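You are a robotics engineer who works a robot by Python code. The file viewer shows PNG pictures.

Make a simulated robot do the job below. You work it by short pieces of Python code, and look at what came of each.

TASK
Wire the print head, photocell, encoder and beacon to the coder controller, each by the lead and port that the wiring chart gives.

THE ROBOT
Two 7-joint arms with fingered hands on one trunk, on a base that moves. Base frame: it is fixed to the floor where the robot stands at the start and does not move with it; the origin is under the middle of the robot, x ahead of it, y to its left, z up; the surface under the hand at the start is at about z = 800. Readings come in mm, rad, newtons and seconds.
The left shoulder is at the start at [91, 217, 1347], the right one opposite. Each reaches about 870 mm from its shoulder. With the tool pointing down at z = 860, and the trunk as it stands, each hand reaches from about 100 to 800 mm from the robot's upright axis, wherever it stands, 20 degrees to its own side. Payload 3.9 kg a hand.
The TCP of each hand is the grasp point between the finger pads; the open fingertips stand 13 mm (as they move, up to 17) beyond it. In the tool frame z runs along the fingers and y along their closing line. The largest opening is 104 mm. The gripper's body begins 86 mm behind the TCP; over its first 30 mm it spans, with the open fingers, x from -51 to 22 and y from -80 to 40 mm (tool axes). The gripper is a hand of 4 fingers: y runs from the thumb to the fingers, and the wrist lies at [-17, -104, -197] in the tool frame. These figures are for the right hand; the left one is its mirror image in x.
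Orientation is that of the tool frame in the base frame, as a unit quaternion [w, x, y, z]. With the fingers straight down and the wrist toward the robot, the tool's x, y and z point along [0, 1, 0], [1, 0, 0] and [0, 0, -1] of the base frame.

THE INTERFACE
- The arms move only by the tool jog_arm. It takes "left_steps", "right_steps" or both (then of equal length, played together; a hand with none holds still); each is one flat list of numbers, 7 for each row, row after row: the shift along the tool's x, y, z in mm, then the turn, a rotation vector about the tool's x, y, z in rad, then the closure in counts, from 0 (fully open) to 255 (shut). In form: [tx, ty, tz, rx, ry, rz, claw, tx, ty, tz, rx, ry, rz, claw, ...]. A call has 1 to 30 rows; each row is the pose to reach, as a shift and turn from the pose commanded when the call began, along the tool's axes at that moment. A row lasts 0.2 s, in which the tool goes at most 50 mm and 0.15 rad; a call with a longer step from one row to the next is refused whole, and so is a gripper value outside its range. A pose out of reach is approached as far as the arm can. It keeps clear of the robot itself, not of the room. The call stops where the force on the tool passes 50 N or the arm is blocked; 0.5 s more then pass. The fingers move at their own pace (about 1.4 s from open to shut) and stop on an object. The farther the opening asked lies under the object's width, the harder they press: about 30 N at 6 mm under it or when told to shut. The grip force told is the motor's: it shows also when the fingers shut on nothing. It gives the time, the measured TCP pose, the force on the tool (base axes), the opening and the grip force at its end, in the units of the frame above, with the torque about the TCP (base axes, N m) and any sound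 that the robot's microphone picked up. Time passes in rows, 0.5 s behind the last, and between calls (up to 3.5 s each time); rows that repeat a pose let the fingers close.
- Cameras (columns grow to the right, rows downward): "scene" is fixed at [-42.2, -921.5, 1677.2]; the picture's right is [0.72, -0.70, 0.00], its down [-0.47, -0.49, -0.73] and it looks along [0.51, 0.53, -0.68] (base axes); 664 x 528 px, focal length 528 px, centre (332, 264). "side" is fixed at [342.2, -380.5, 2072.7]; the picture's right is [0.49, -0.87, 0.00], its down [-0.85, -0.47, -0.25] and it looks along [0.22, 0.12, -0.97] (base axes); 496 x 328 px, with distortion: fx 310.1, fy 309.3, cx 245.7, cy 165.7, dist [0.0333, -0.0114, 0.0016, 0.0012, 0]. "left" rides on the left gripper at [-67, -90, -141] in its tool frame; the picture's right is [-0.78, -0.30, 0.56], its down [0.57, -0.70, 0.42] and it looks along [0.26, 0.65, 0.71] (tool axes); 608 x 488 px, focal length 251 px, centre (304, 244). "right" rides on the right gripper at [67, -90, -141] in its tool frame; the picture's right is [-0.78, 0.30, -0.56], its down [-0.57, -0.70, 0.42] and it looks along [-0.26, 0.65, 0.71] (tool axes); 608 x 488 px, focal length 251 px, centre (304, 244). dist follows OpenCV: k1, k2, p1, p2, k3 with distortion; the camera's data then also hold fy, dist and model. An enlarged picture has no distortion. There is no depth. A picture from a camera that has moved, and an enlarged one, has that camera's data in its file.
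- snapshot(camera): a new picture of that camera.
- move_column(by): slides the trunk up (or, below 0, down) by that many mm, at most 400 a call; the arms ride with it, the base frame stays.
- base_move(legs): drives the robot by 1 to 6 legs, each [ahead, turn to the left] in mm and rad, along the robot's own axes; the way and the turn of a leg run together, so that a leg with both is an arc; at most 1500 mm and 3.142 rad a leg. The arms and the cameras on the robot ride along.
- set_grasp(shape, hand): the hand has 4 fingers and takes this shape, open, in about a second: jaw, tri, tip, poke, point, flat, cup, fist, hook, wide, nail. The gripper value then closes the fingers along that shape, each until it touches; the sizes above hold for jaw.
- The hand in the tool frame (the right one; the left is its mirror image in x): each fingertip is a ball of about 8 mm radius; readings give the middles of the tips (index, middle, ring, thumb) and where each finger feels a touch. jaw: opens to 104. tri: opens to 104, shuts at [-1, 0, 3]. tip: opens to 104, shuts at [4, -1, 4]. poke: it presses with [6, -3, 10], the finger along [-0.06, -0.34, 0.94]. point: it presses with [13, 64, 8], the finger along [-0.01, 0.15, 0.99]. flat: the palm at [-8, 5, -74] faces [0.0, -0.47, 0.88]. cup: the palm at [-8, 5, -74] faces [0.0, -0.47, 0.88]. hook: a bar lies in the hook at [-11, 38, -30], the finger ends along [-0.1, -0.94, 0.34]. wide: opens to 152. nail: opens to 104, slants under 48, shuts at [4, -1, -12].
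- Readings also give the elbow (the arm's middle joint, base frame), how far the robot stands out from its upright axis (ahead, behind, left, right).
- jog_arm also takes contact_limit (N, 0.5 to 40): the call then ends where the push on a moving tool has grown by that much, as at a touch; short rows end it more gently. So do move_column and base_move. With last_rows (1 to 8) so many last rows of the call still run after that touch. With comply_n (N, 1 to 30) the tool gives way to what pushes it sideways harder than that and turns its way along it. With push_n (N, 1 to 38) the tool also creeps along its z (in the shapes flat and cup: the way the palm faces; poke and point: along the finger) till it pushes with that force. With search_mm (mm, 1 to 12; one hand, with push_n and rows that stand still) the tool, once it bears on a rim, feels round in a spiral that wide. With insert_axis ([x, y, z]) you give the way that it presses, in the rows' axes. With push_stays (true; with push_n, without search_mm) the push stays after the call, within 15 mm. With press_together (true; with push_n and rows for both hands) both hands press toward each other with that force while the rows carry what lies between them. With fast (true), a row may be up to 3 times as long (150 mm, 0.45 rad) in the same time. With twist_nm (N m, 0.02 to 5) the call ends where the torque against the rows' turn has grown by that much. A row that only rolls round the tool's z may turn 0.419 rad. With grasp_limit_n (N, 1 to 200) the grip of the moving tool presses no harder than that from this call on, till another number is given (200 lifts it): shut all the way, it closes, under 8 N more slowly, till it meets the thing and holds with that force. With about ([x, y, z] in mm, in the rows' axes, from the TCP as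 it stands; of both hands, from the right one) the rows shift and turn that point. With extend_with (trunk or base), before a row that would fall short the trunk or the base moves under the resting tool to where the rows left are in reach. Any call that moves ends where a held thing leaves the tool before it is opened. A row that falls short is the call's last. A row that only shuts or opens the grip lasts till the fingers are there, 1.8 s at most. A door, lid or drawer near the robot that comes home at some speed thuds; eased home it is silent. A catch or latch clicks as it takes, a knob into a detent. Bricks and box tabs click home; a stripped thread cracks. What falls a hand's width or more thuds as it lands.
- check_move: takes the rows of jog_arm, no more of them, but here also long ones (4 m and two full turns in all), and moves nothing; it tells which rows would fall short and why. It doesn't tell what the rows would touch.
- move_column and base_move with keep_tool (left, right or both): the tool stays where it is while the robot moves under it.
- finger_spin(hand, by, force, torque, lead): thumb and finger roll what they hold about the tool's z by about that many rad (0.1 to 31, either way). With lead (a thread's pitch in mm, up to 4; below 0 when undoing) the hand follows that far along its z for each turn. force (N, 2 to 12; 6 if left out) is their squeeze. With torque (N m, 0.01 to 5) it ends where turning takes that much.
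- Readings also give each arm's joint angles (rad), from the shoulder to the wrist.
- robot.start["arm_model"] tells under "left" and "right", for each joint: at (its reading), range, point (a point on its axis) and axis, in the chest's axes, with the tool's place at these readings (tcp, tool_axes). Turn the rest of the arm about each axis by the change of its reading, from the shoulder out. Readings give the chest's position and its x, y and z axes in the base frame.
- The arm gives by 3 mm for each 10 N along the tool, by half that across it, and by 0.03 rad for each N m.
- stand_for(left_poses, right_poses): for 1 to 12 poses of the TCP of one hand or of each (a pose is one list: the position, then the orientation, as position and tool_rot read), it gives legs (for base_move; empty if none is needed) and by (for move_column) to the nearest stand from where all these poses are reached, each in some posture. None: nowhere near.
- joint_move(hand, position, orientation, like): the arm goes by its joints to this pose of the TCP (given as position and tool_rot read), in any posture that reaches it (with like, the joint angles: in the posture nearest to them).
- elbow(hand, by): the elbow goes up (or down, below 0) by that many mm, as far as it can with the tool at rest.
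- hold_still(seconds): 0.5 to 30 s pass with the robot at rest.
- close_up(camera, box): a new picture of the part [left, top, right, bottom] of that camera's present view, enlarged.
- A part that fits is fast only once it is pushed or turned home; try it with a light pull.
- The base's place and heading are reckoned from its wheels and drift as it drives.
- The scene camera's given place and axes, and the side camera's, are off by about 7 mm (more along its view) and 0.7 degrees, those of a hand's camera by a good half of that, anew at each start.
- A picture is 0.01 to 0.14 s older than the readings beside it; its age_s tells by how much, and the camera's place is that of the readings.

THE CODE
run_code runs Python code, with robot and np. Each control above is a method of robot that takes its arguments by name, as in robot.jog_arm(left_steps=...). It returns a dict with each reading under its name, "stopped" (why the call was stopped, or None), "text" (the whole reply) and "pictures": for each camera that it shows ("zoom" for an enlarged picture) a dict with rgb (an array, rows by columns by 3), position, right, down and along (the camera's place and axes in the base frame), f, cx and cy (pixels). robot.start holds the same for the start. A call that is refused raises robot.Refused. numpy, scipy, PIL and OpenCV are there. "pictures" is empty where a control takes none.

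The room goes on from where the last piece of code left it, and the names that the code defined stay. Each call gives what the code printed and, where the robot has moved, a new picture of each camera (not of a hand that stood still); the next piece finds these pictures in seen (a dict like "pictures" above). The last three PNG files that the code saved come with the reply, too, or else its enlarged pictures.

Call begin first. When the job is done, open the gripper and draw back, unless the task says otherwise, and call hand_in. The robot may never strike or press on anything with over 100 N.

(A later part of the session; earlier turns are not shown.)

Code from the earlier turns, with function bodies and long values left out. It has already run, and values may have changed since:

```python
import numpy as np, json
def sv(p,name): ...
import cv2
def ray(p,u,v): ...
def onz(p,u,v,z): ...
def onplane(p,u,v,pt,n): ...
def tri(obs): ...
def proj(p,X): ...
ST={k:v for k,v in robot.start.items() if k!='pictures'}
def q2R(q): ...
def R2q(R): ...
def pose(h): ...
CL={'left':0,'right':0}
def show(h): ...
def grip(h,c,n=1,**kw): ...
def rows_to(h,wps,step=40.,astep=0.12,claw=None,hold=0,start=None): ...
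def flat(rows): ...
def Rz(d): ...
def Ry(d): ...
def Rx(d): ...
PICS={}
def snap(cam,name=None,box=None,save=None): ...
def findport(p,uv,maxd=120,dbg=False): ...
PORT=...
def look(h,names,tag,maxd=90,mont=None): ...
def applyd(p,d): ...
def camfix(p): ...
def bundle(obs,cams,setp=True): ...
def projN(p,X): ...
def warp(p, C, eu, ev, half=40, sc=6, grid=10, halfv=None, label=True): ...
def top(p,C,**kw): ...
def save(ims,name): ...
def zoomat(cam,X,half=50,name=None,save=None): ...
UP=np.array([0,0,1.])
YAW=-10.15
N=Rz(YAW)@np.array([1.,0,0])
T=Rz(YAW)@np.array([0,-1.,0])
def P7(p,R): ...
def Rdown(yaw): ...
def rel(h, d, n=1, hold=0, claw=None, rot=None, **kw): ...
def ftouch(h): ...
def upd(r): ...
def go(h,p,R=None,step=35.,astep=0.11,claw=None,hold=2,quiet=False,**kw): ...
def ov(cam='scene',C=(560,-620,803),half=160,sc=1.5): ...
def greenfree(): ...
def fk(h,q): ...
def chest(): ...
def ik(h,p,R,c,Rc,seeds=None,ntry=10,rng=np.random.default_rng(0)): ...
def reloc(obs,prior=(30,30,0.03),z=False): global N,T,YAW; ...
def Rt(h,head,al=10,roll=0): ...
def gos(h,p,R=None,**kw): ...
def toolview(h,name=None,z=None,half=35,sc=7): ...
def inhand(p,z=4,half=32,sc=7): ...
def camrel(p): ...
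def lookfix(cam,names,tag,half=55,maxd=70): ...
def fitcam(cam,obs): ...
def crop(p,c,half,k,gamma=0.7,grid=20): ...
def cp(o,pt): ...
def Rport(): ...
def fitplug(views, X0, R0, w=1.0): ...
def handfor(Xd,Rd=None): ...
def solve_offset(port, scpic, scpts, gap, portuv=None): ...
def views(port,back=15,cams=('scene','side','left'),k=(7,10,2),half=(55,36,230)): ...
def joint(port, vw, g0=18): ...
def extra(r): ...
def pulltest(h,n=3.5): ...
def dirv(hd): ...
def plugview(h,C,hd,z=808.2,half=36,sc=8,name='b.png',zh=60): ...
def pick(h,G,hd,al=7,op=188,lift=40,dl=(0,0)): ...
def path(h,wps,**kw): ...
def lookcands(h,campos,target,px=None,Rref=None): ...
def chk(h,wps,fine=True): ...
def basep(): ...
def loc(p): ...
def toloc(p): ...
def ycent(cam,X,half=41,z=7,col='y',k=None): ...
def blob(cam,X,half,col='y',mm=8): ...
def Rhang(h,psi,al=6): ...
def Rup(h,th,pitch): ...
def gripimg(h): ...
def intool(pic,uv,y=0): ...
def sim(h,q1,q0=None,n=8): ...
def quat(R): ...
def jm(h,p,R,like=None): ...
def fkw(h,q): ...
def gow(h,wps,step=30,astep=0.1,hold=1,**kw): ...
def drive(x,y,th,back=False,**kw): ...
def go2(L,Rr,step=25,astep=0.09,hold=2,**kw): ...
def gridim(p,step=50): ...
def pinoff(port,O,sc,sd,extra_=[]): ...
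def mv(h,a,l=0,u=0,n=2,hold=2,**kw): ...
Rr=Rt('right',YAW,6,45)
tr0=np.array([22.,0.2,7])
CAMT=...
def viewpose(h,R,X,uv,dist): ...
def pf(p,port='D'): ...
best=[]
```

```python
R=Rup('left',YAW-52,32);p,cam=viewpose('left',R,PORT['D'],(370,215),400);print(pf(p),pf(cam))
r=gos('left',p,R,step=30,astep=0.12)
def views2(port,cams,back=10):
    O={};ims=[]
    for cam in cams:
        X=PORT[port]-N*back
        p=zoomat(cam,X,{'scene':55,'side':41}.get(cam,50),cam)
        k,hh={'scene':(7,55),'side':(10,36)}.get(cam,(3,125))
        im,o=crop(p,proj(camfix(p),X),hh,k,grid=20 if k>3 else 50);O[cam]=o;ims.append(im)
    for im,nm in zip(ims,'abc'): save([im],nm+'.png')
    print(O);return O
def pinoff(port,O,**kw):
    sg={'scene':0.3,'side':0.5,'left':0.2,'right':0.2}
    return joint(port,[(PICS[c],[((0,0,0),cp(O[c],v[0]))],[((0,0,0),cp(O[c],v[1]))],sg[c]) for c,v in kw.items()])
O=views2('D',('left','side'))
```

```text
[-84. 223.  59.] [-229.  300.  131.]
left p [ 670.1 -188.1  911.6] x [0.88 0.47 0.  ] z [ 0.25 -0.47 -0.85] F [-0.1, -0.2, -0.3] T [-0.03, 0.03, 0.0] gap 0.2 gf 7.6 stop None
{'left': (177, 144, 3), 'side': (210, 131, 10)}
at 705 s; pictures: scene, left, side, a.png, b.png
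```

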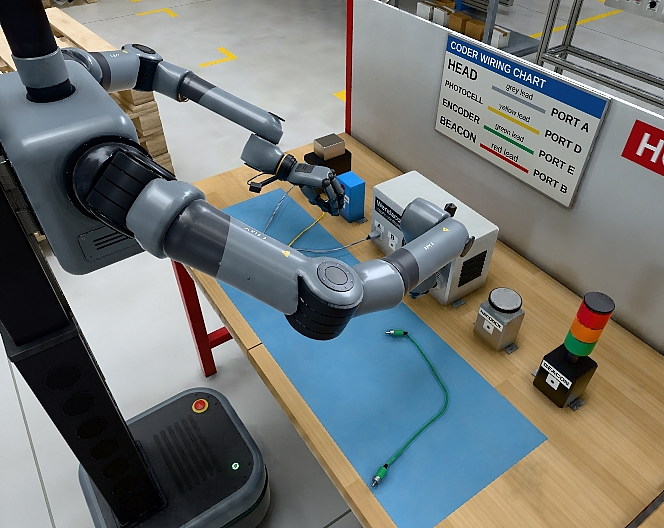

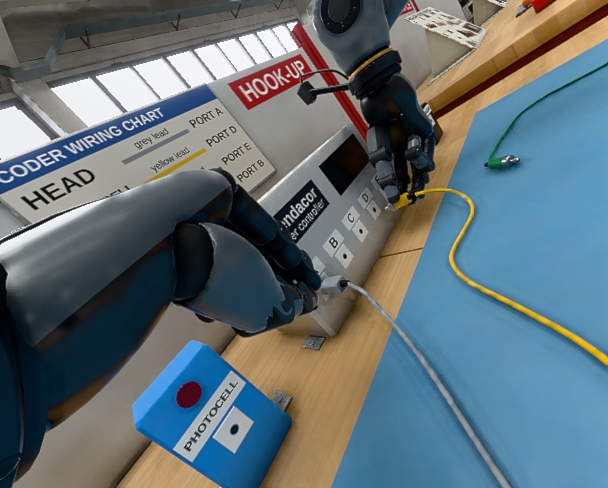

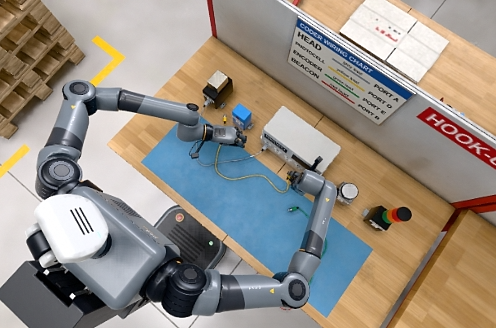

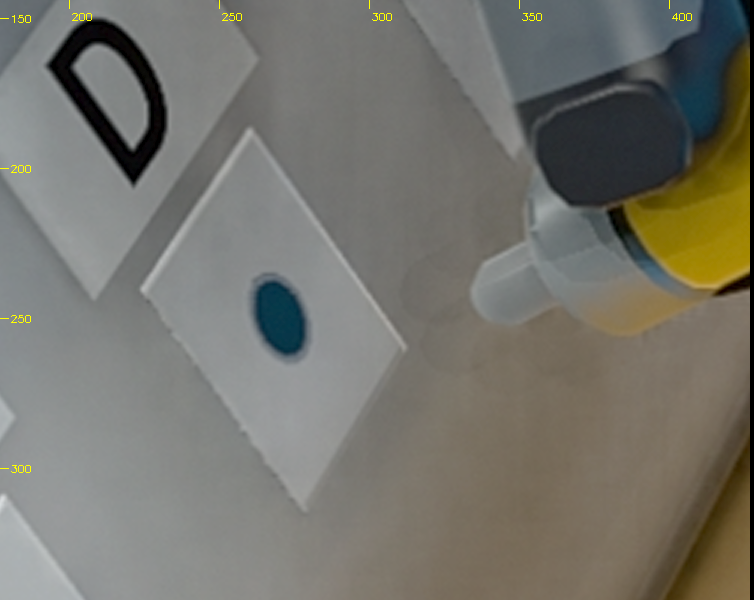

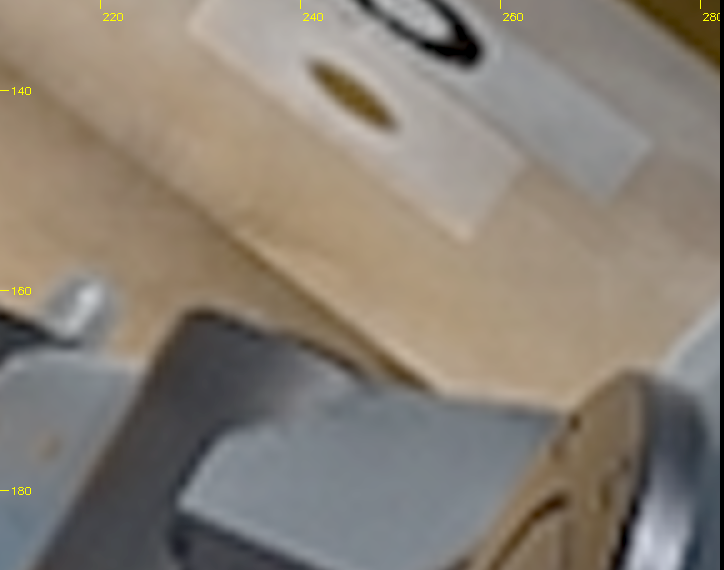

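```python
x=pinoff('D',O,left=((280,317),(507,289)),side=((353,96),(86,298)))
p,R=pose('right');tr1=R.T@(PORT['D']+Rport()@x-p);print('tip in tool',tr1)
r=mv('right',-x[0]-7,-x[1],-x[2],n=3)
O=views2('D',('left','side'),back=5)
```

```text
ahead,left,up [-22.35   5.32  -2.75] res [-0.3  0.1 -0.2  1. ]
tip in tool [18.78 -0.95 13.2 ]
right p [ 683.5 -428.   856.7] x [ 0.97 -0.25  0.08] z [ 0.23  0.68 -0.7 ] F [-0.7, -0.2, -0.4] T [0.03, 0.03, 0.0] gap 7.9 gf 15.1 stop None
    right_mean force: [0.48, 0.06, -0.28]
    right_touch: [[7.0, 7.1, 7.4], [-11.1, 6.0, 4.9], -, [-1.1, -5.8, 5.5]]
{'left': (180, 144, 3), 'side': (214, 132, 10)}
at 707 s; pictures: scene, right, side, a.png, b.png
```

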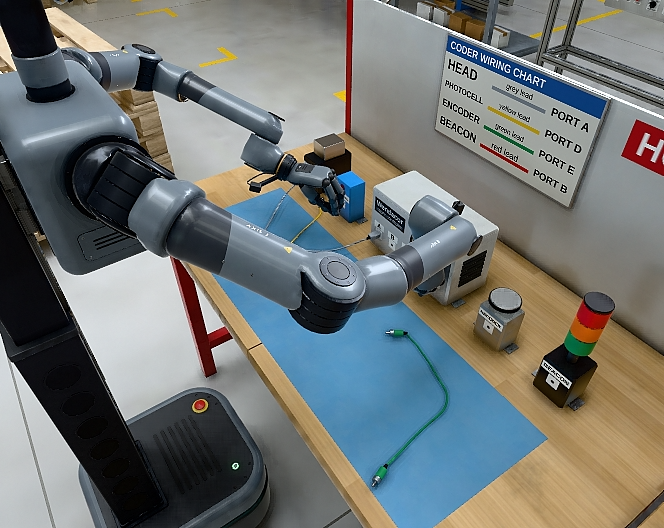

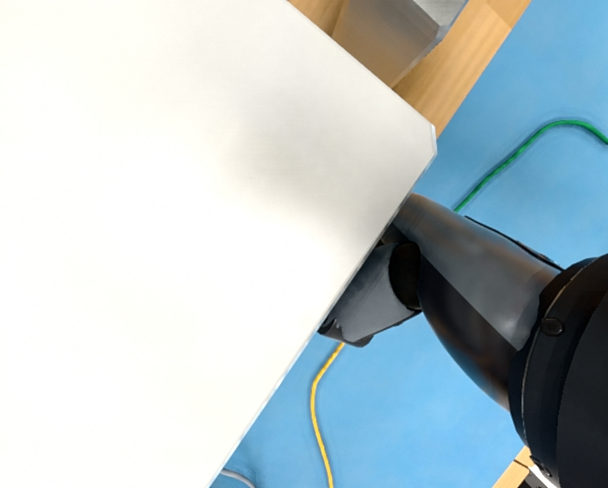

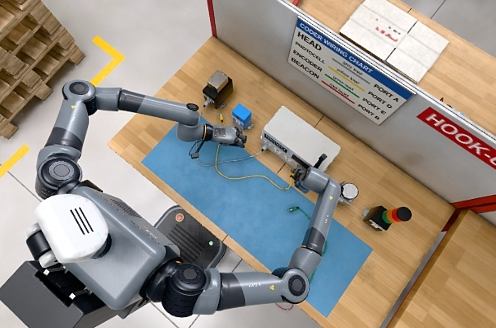

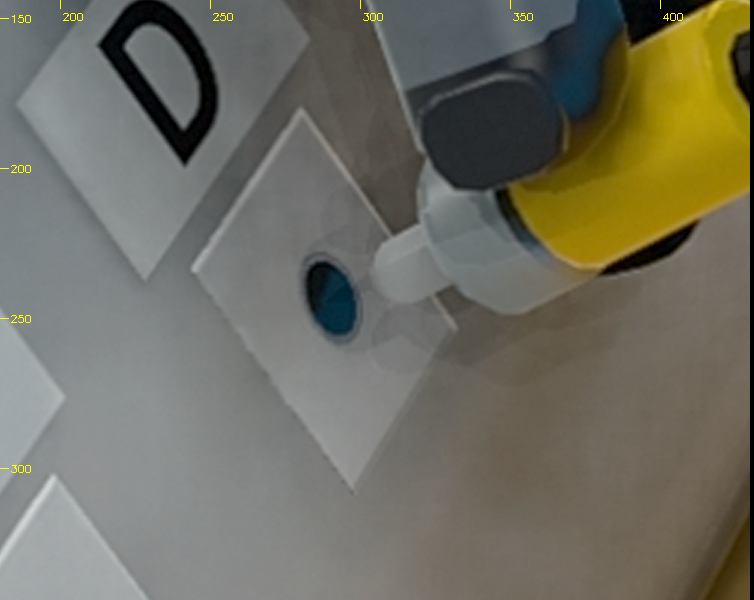

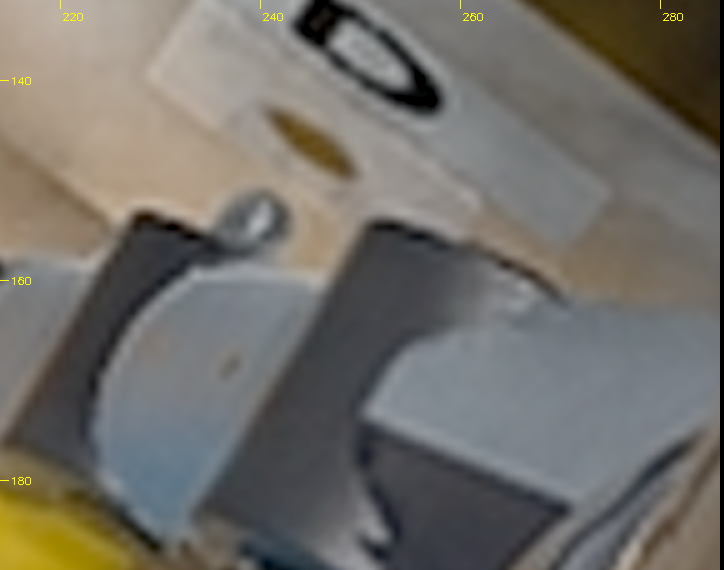

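```python
x=pinoff('D',O,left=((331,298),(407,268)),side=((311,141),(258,219)))
p,R=pose('right');print('kin',Rport().T@(p+R@tr1-PORT['D']))
a=snap('left',None,[370,175,430,223]);save([gridim(a)],'a.png')
print(ST['right_fingertips'],ST['right_touch'])
```

```text
ahead,left,up [-6.99 -0.75 -0.36] res [-0.4  0.1 -0.2  1. ]
kin [-6.26 -1.63 -1.05]
[[7.8, 12.1, 3.7], [-11.0, 12.0, 4.2], [-30.2, -3.9, -63.9], [0.1, -11.7, 3.6]] [[7.0, 7.1, 7.4], [-11.1, 6.0, 4.9], None, [-1.1, -5.8, 5.5]]
at 711 s; pictures: a.png
```

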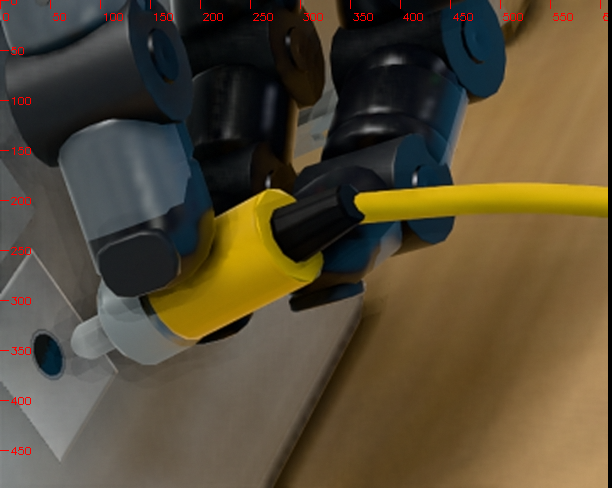

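```python
r=mv('right',3.5,0.75,0.36,n=4)
O=views2('D',('left','side'),back=5)
```

```text
right p [ 686.8 -427.6  856.3] x [ 0.97 -0.25  0.08] z [ 0.23  0.68 -0.7 ] F [-0.1, 0.1, 0.7] T [0.01, -0.05, 0.03] gap 8.1 gf 14.6 stop None
    right_mean force: [-0.24, 0.35, -0.17]
    right_touch: [[7.7, 7.1, 5.8], [-11.4, 6.3, 5.4], -, [-0.7, -6.2, 5.6]]
{'left': (179, 144, 3), 'side': (214, 132, 10)}
at 716 s; pictures: scene, right, side, a.png, b.png
```

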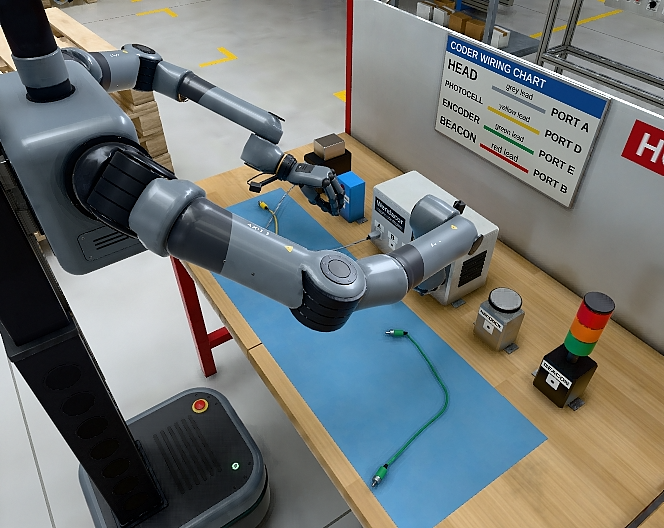

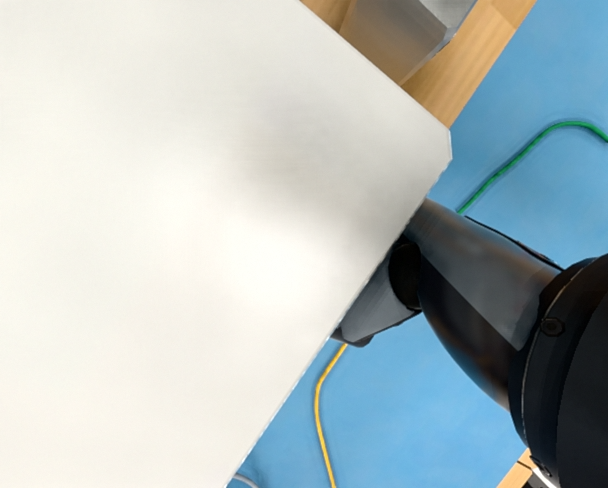

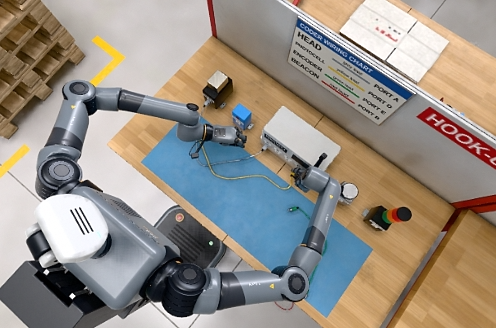

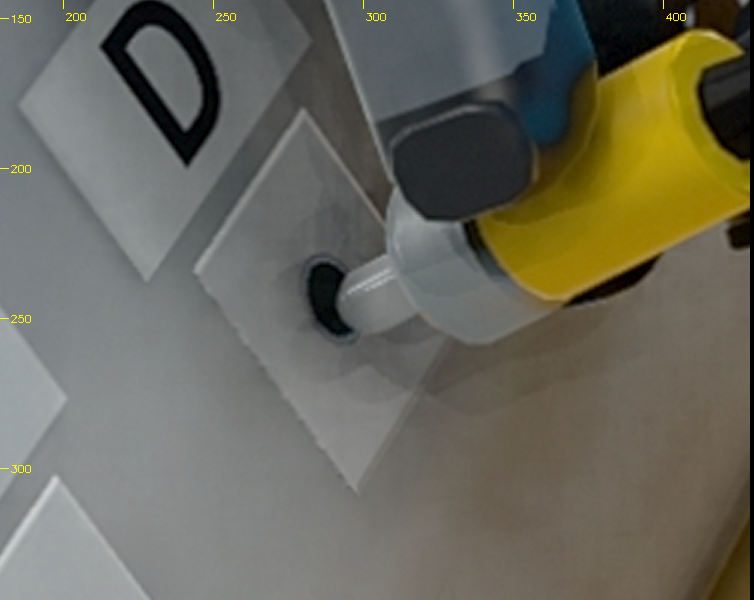

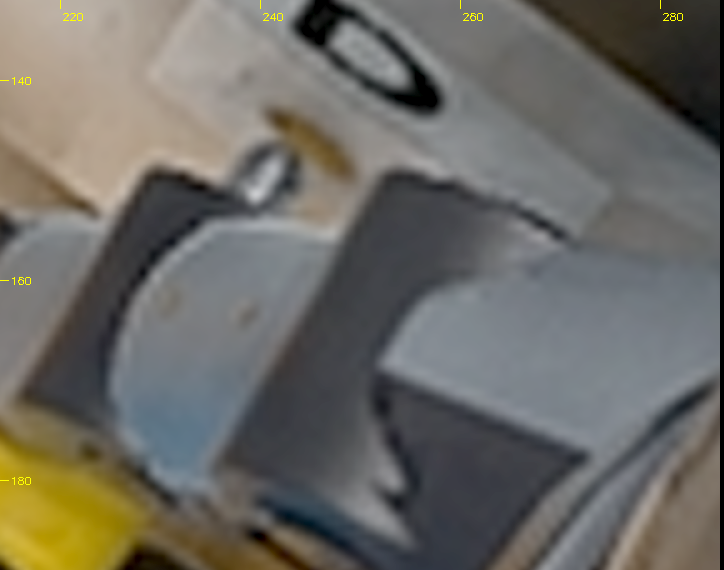

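```python
x=pinoff('D',O,left=((333,298),(372,299)),side=((311,141),(270,171)))
r=mv('right',0,-x[1],-x[2],n=1,hold=2)
r=mv('right',3.5,n=7,hold=2,contact_limit=2)
O=views2('D',('left','side'),back=5)
```

```text
ahead,left,up [-3.47  0.71 -1.06] res [-0.3  0.1 -0.1  0.8]
right p [ 686.9 -425.5  856.5] x [ 0.97 -0.25  0.08] z [ 0.23  0.68 -0.7 ] F [1.1, 0.6, -0.2] T [-0.01, 0.01, 0.01] gap 7.4 gf 15.0 stop None
    right_mean force: [-0.3, 0.22, -0.35]
    right_touch: [[7.6, 6.6, 7.0], [-11.1, 6.1, 5.3], -, [-0.9, -6.7, 4.9]]
right p [ 688.7 -428.6  859.6] x [ 0.96 -0.25  0.08] z [ 0.23  0.67 -0.7 ] F [-1.9, -1.5, -0.2] T [-0.01, 0.03, 0.0] gap 7.8 gf 15.3 stop None
    right_mean force: [-1.59, -1.08, -0.39]
    right_touch: [[7.1, 7.0, 6.4], [-11.2, 6.8, 5.3], -, [-1.4, -6.6, 5.4]]
{'left': (179, 145, 3), 'side': (214, 132, 10)}
at 723 s; pictures: scene, side, a.png, b.png
```

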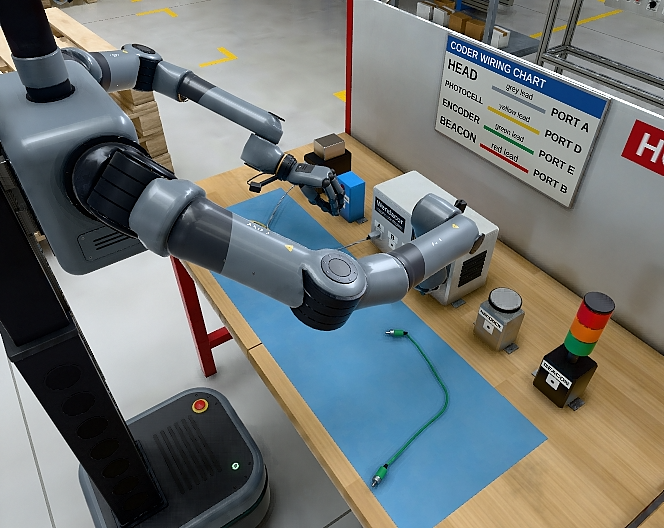

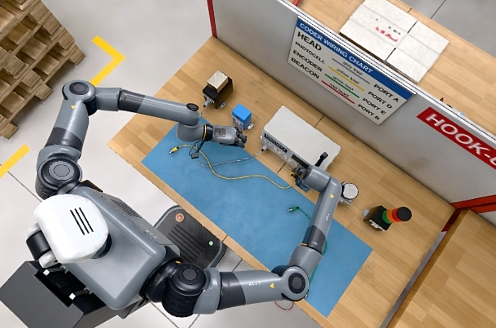

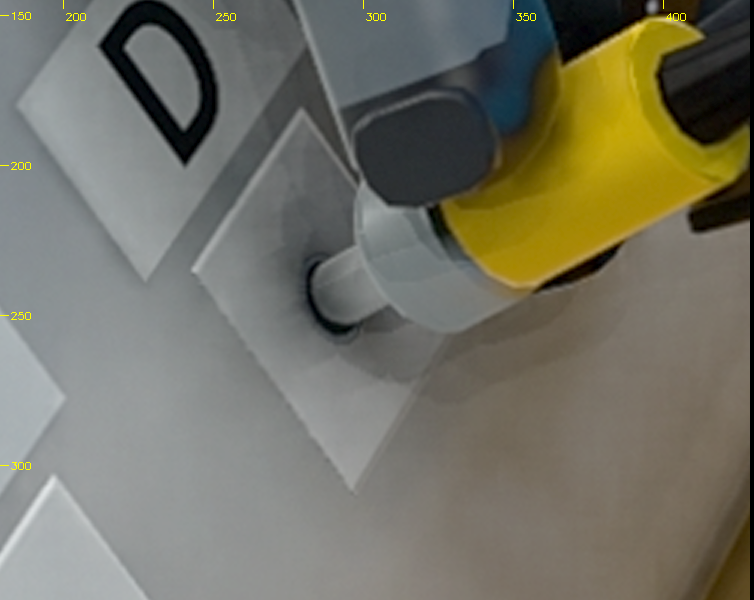

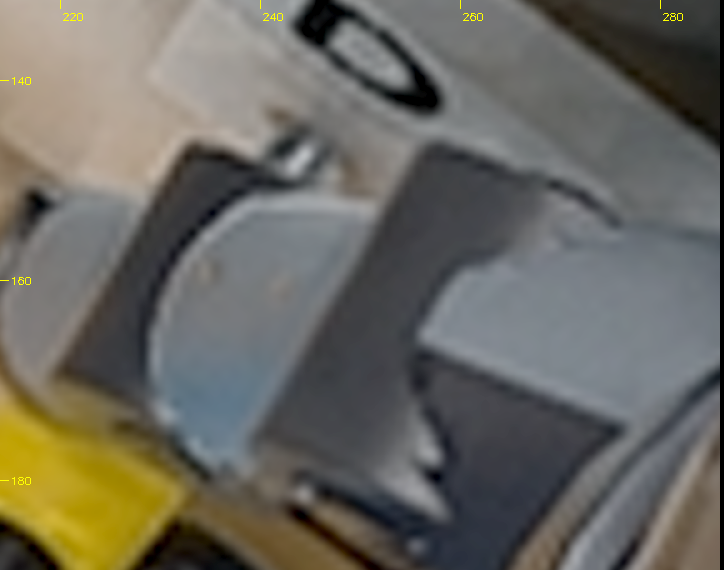

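```python
def Fp(h): return (Rport().T@np.array(ST.get(h+'_mean force'))).round(1)
r=mv('right',0,-0.6,-0.1,n=1,hold=3);print(Fp('right'))
r=mv('right',2.5,n=5,hold=3,contact_limit=2.5);print(Fp('right'),extra(r))
O=views2('D',('left',),back=5)
```

```text
right p [ 688.7 -428.8  859.5] x [ 0.96 -0.25  0.08] z [ 0.23  0.67 -0.7 ] F [-1.3, -0.8, -1.0] T [0.0, 0.02, 0.01] gap 7.8 gf 15.3 stop None
    right_mean force: [-0.91, -0.63, -0.47]
    right_touch: [[6.9, 7.1, 7.5], [-11.1, 6.2, 4.6], -, [-1.4, -6.2, 4.3]]
[-0.8 -0.8 -0.5]
right p [ 689.  -428.4  858.3] x [ 0.97 -0.25  0.08] z [ 0.23  0.68 -0.7 ] F [-1.3, -0.1, 0.1] T [-0.01, 0.02, -0.02] gap 7.2 gf 15.0 stop stopped in row 5 (right hand): the force on the tool changed by as much as was asked; the commanded pose now lies on the row's line, as far along as the tool got
    right_touch: [[6.5, 7.4, 6.8], [-10.3, 5.7, 5.2], -, [-1.2, -7.2, 4.3]]
[-0.8 -0.8 -0.5] ['time_s: 725.1', "stopped in row 5 (right hand): the force on the tool changed by as much as was asked; the commanded pose now lies on the row's line, as far along as the tool got"]
{'left': (179, 145, 3)}
at 725 s; pictures: scene, side, a.png
```

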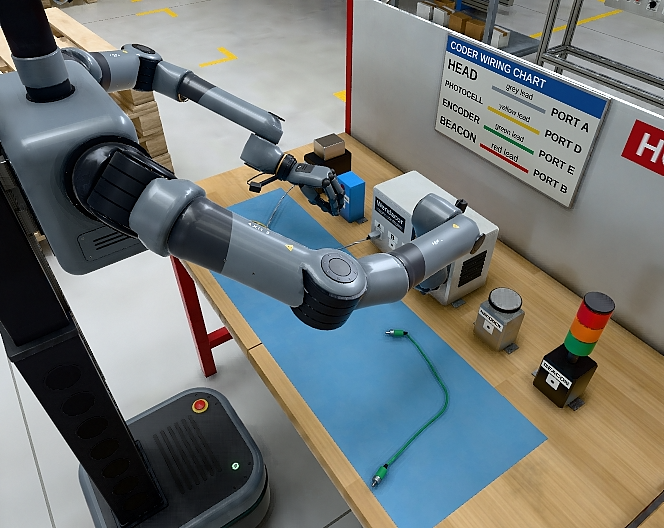

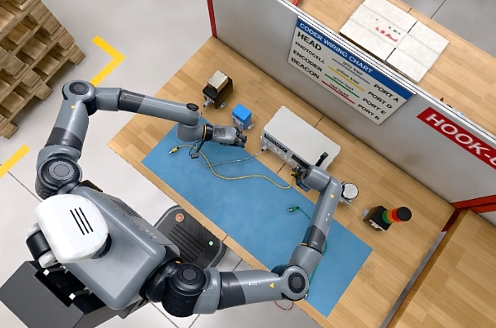

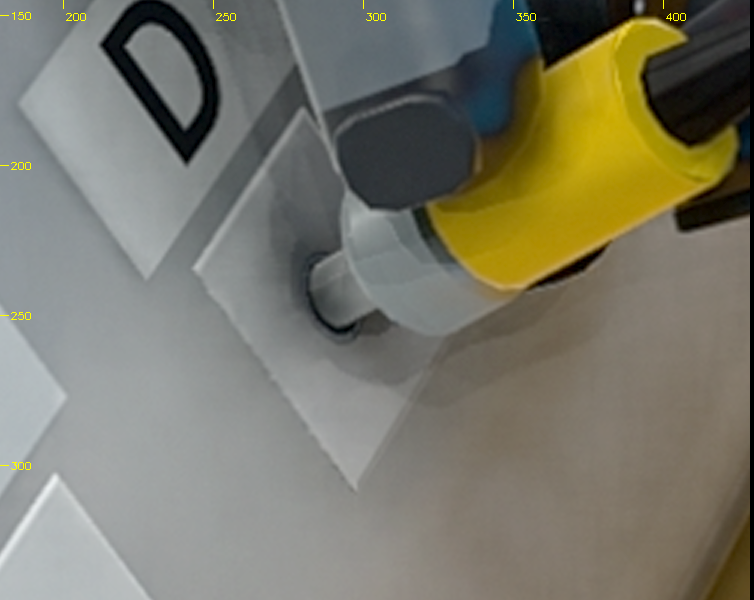

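```python
def FT(h):
    print('F',Fp(h),'T',(Rport().T@np.array(ST[h+'_wrist_torque'])).round(2),'gap',ST[h+'_finger_gap'],ST.get(h+'_touch'))
r=mv('right',1.2,-0.2,n=3,hold=4);FT('right');print(extra(r))
O=views2('D',('left','side'),back=5)
```

```text
right p [ 689.3 -428.6  858.3] x [ 0.97 -0.25  0.07] z [ 0.23  0.68 -0.7 ] F [-3.1, -0.1, 0.4] T [-0.03, -0.03, -0.02] gap 7.2 gf 14.9 stop None
    right_mean force: [-2.95, 0.16, 0.37]
    right_touch: [[6.5, 7.8, 6.7], [-11.3, 6.7, 4.8], -, [-1.4, -6.7, 5.3]]
F [-2.9 -0.4  0.4] T [-0.02 -0.03 -0.02] gap 7.2 [[6.5, 7.8, 6.7], [-11.3, 6.7, 4.8], None, [-1.4, -6.7, 5.3]]
['time_s: 726.6']
{'left': (179, 143, 3), 'side': (214, 132, 10)}
at 727 s; pictures: scene, side, a.png, b.png
```

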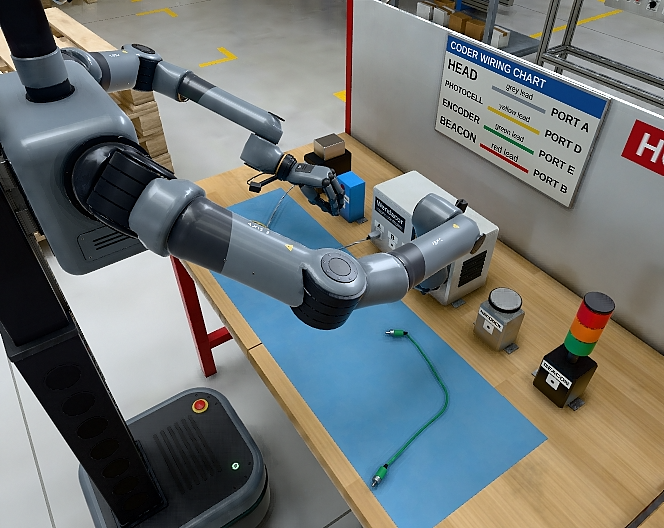

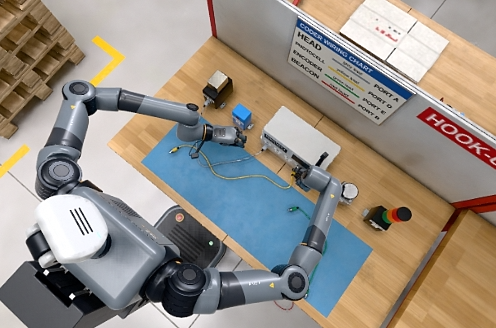

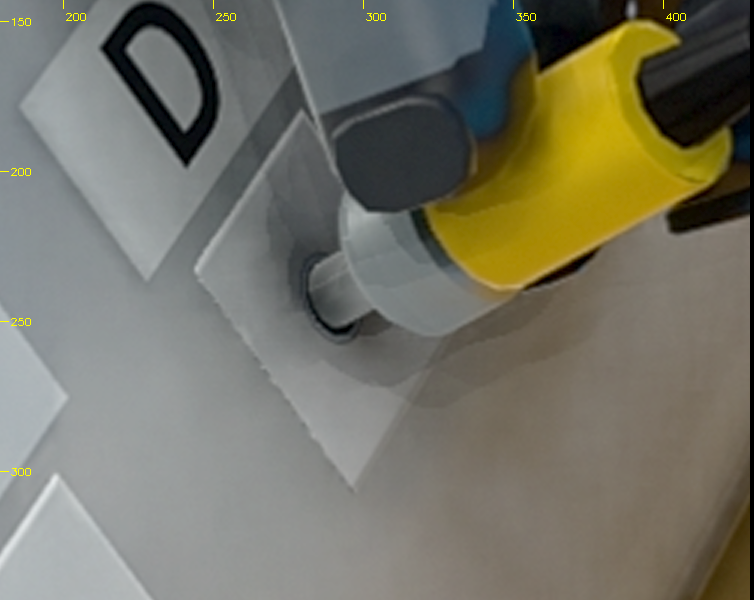

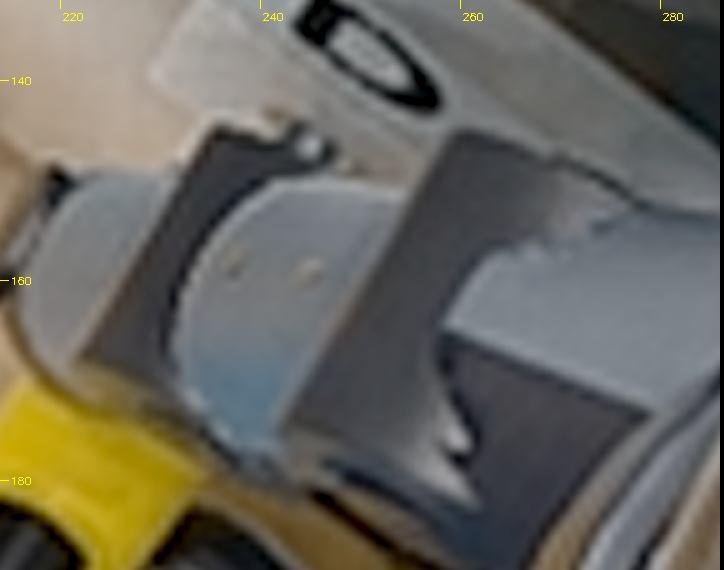

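```python
def Tmean(h,n=6):
    t=[];f=[]
    for i in range(n):
        r=upd(robot.hold_still(seconds=0.5));t.append(ST[h+'_wrist_torque']);f.append(ST[h+'_mean force'])
    return (Rport().T@np.mean(f,0)).round(2),(Rport().T@np.mean(t,0)).round(3)
r=mv('right',1.5,0,n=3,hold=4);FT('right');print(extra(r))
O=views2('D',('left','side'),back=5)
```

```text
right p [ 691.2 -428.8  858.5] x [ 0.97 -0.24  0.07] z [ 0.23  0.68 -0.7 ] F [-3.6, 0.9, 0.0] T [0.0, 0.02, 0.03] gap 7.2 gf 15.0 stop None
    right_mean force: [-4.82, -0.21, 0.33]
    right_touch: [[7.0, 7.2, 7.0], [-11.6, 6.1, 5.3], -, [-1.1, -6.8, 5.9]]
F [-4.7 -1.1  0.3] T [-0.    0.02  0.03] gap 7.2 [[7.0, 7.2, 7.0], [-11.6, 6.1, 5.3], None, [-1.1, -6.8, 5.9]]
['time_s: 728.1']
{'left': (180, 144, 3), 'side': (214, 132, 10)}
at 728 s; pictures: scene, side, a.png, b.png
```

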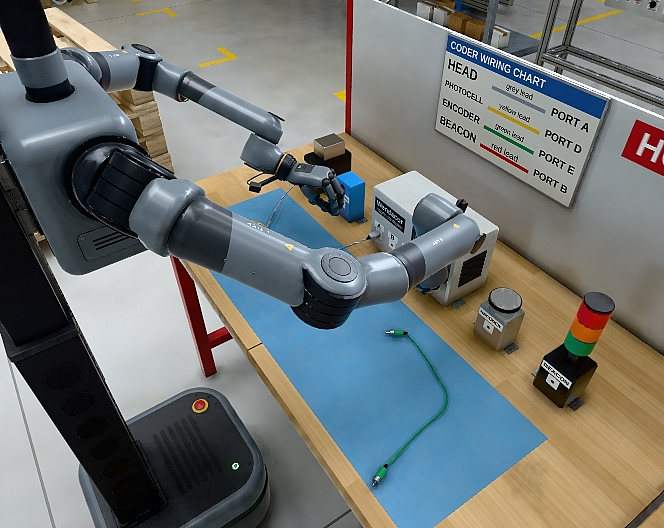

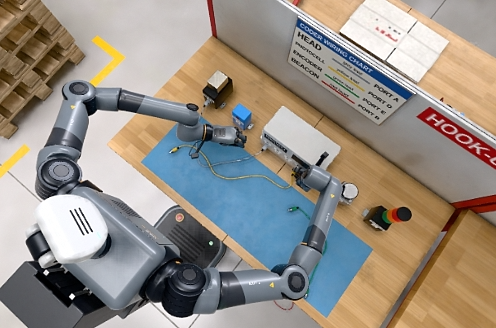

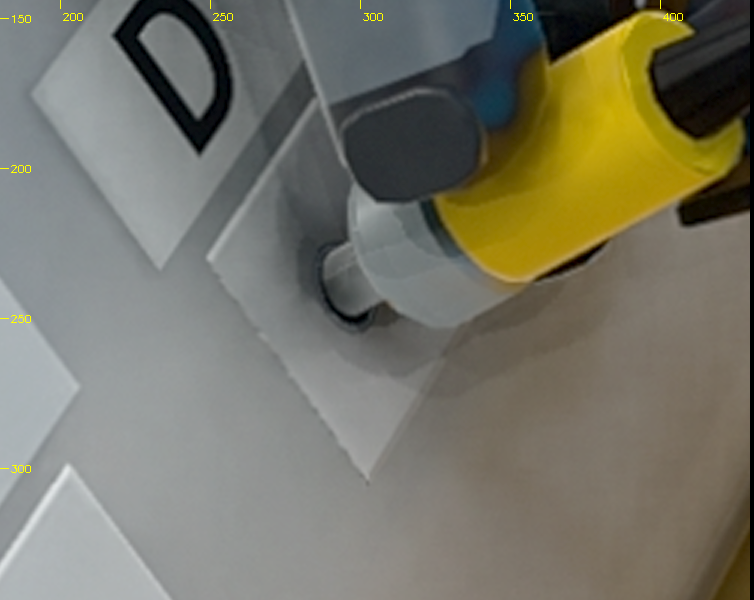

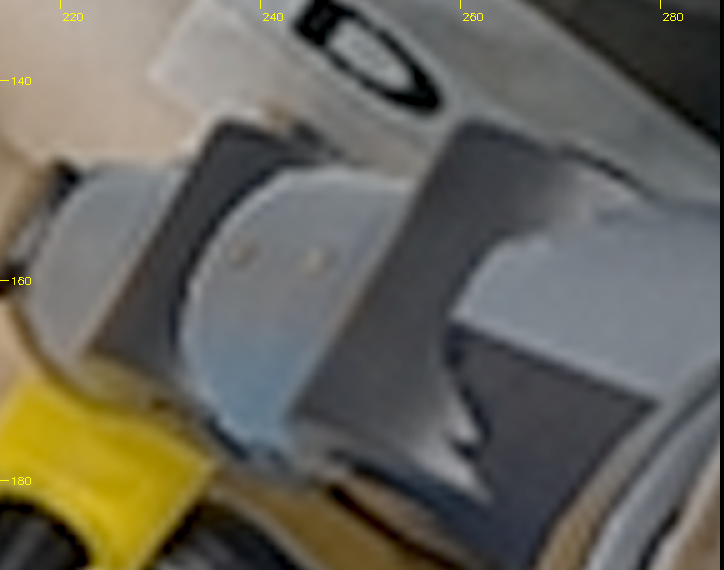

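```python
def pushsteps(h,port,cam,n=4,d=1.2,fmax=12):
    ims=[]
    for i in range(n):
        p,R=pose(h);dt=R.T@(N*d)
        r=upd(robot.jog_arm(**{h+'_steps':flat([list(dt*min(1,(k+1)/3))+[0,0,0,CL[h]] for k in range(7)])}))
        FT(h);print('  ',r['stopped'],[l for l in r['text'].split('\n') if 'heard' in l])
        if cam:
            X=PORT[port]-N*10;z=zoomat(cam,X,{'scene':55,'side':41}.get(cam,50));im,o=crop(z,proj(camfix(z),X),110 if cam in('left','right') else 55,2 if cam in('left','right') else 4,grid=500);ims.append(im)
        if r['stopped'] or 'heard' in r['text'] or -Fp(h)[0]>fmax: break
    if cam:
        while len(ims)%2: ims.append(ims[0]*0)
        save([np.vstack([np.hstack(ims[i:i+2]) for i in range(0,len(ims),2)])],'a.png')
    return r
r=pushsteps('right','D','left')
```

```text
F [-5.6 -1.1  0.8] T [-0.02  0.04  0.03] gap 7.2 [[7.6, 6.3, 6.7], [-11.0, 5.7, 4.9], None, [-2.1, -6.9, 5.5]]
   None []
F [-7.9 -0.4  0.9] T [0.05 0.01 0.07] gap 7.2 [[6.7, 6.5, 7.2], [-11.1, 6.0, 4.9], None, [-1.0, -7.1, 6.7]]
   None []
F [-7.3 -1.   0.7] T [ 0.02 -0.02  0.02] gap 7.2 [[6.5, 6.0, 6.7], [-10.8, 7.1, 5.3], None, [-1.4, -5.3, 5.7]]
   None []
F [-8.8 -1.6  2.4] T [-0.    0.02  0.05] gap 6.5 [[6.5, 5.2, 6.7], [-11.2, 6.2, 5.0], None, [-1.8, -5.4, 5.7]]
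   None []
at 734 s; pictures: scene, side, a.png
```

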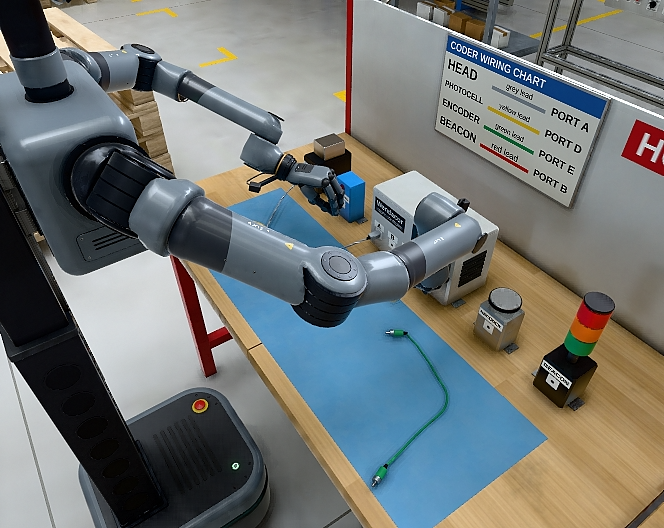

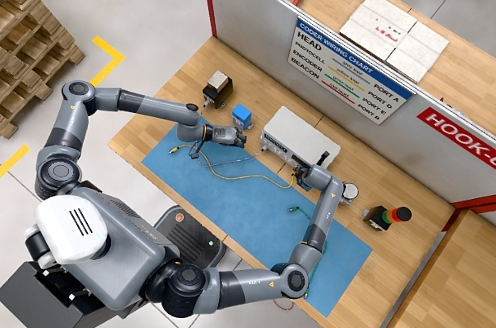

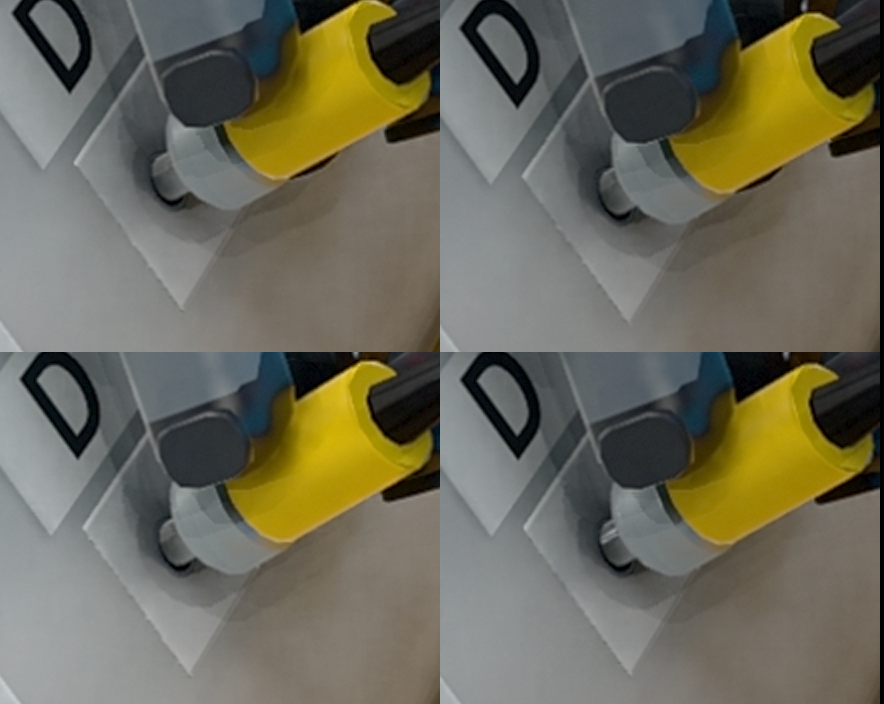

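```python
def overlay(port,cam,huv,O,gaps,name='a.png',half=125,k=3):
    q=camfix(PICS[cam]);Pp=PORT[port];Rp=Rport();o=O[cam]
    d=cp(o,huv)-proj(q,Pp)
    im,_=crop(PICS[cam],(o[0]+half+.5,o[1]+half*0.8+.5),half,k,grid=500)
    ims=[]
    for g in gaps:
        a=im.copy()
        for dx,r_,col in((0,3.35,(0,255,0)),(-g,7.5,(255,0,0)),(-g-28,7,(0,0,255))):
            pts=[(proj(q,Pp+Rp@np.array([dx,r_*np.cos(t),r_*np.sin(t)]))+d-o[:2])*k for t in np.linspace(0,2*np.pi,40)]
            cv2.polylines(a,[np.round(np.array(pts)*8).astype(np.int32)],False,col,1,cv2.LINE_AA,3)
        cv2.putText(a,str(g),(10,30),0,1,(255,0,0),2);ims.append(a[:450,200:])
    save([np.vstack([np.hstack(ims[i:i+2]) for i in range(0,len(ims),2)])],name)
O=views2('D',('left',),back=5)
z=PICS['left'];uv=None
```

```text
{'left': (180, 145, 3)}
at 734 s; pictures: a.png
```

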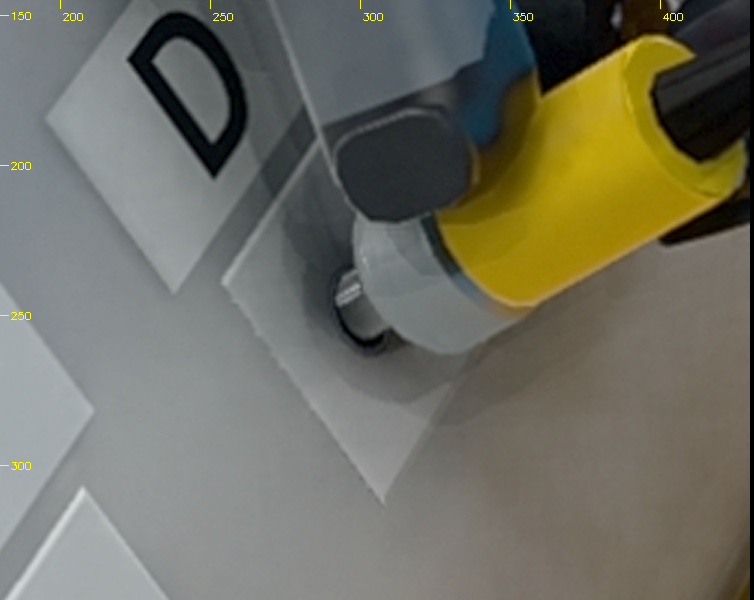

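```python
overlay('D','left',(361,310),O,[3,4,5,6])
```

```text
at 734 s; pictures: a.png
```

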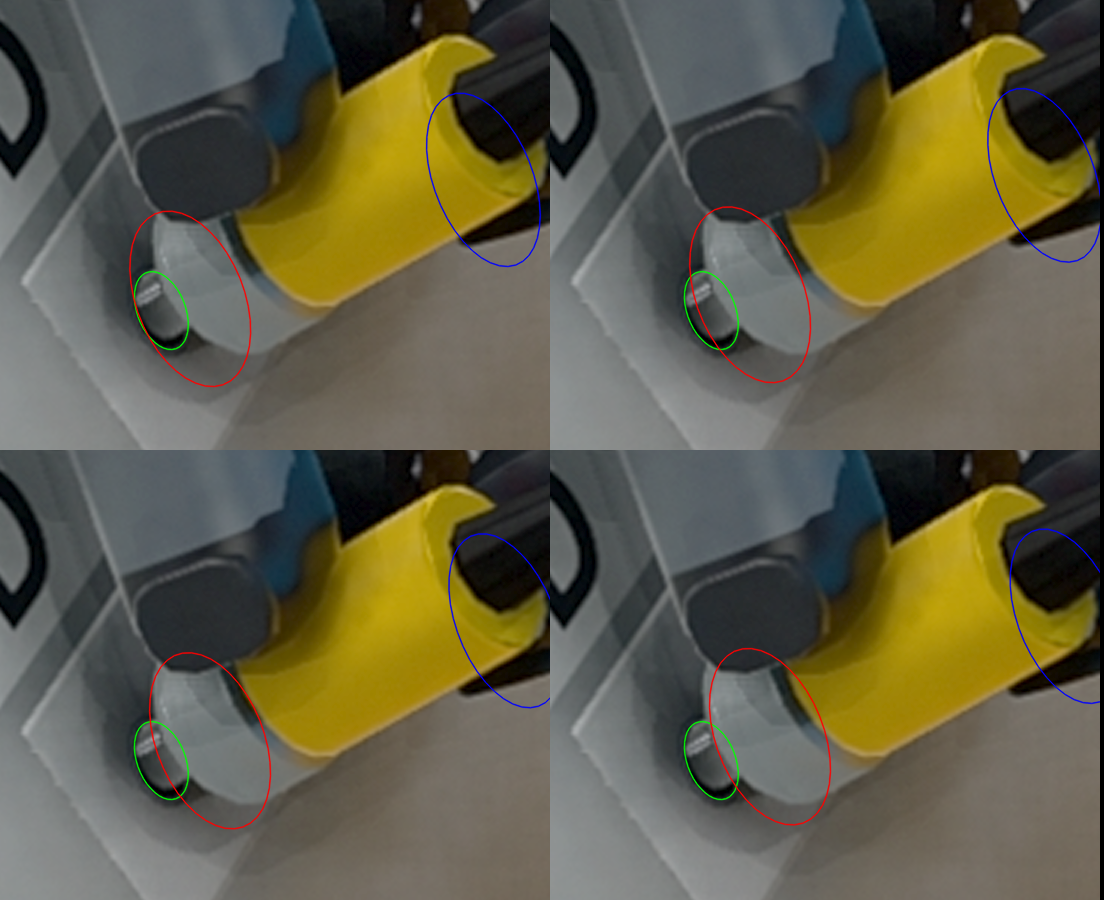

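```python
z=zoomat('side',PORT['D']-N*25,41,'side');im,o=crop(z,proj(camfix(z),PORT['D']-N*20),55,7);O['side']=o
q=camfix(z);d=None
save([im],'a.png')
X=PORT['D']-N*20
for nm,v in(('N',N),('L',-T),('U',UP)):
    print(nm,'side',((proj(q,X+v)-proj(q,X))*7).round(1),'left',((proj(camfix(PICS['left']),X+v)-proj(camfix(PICS['left']),X))*3).round(1))
```

```text
N side [ 6.1 -7.7] left [-10.6   4.3]
L side [-8.1 -6.3] left [-4.2  7.1]
U side [ 1.6 -2.3] left [-6.9 -9.8]
at 734 s; pictures: a.png
```

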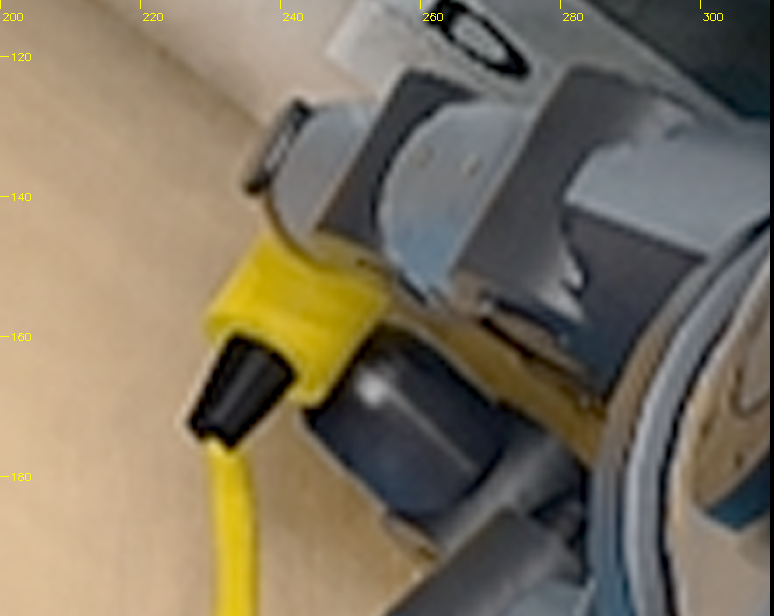

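```python
r=mv('right',-1.8,-0.2,0.3,n=2,hold=3);FT('right')
rot=Rport()@np.array([0,-0.118,-0.064])
r=rel('right',[0,0,0],n=6,hold=4,rot=rot,about=[14,0,11]);FT('right')
O=views2('D',('left',),back=5)
```

```text
right p [ 693.6 -430.4  859.1] x [ 0.96 -0.25  0.07] z [ 0.23  0.68 -0.7 ] F [-4.6, -1.1, 1.7] T [-0.03, -0.01, -0.01] gap 7.1 gf 4.7 stop None
    right_mean force: [-5.25, -1.33, 1.42]
    right_touch: [[6.9, 6.6, 6.7], [-10.5, 6.1, 6.3], -, [-0.1, -6.2, 7.7]]
F [-4.9 -2.2  1.4] T [-0.03 -0.02 -0.01] gap 7.1 [[6.9, 6.6, 6.7], [-10.5, 6.1, 6.3], None, [-0.1, -6.2, 7.7]]
right p [ 695.  -428.5  857. ] x [ 0.93 -0.31  0.19] z [ 0.35  0.64 -0.68] F [-3.2, -1.1, 1.0] T [-0.03, 0.02, -0.02] gap 8.6 gf 5.4 stop None
    right_mean force: [-3.57, -0.51, 0.95]
    right_touch: [[8.9, 5.9, 6.8], [-11.1, 5.1, 6.3], -, [0.3, -4.5, 6.3]]
F [-3.4 -1.1  1. ] T [-0.03  0.01 -0.02] gap 8.6 [[8.9, 5.9, 6.8], [-11.1, 5.1, 6.3], None, [0.3, -4.5, 6.3]]
{'left': (179, 144, 3)}
at 737 s; pictures: scene, right, side, a.png
```

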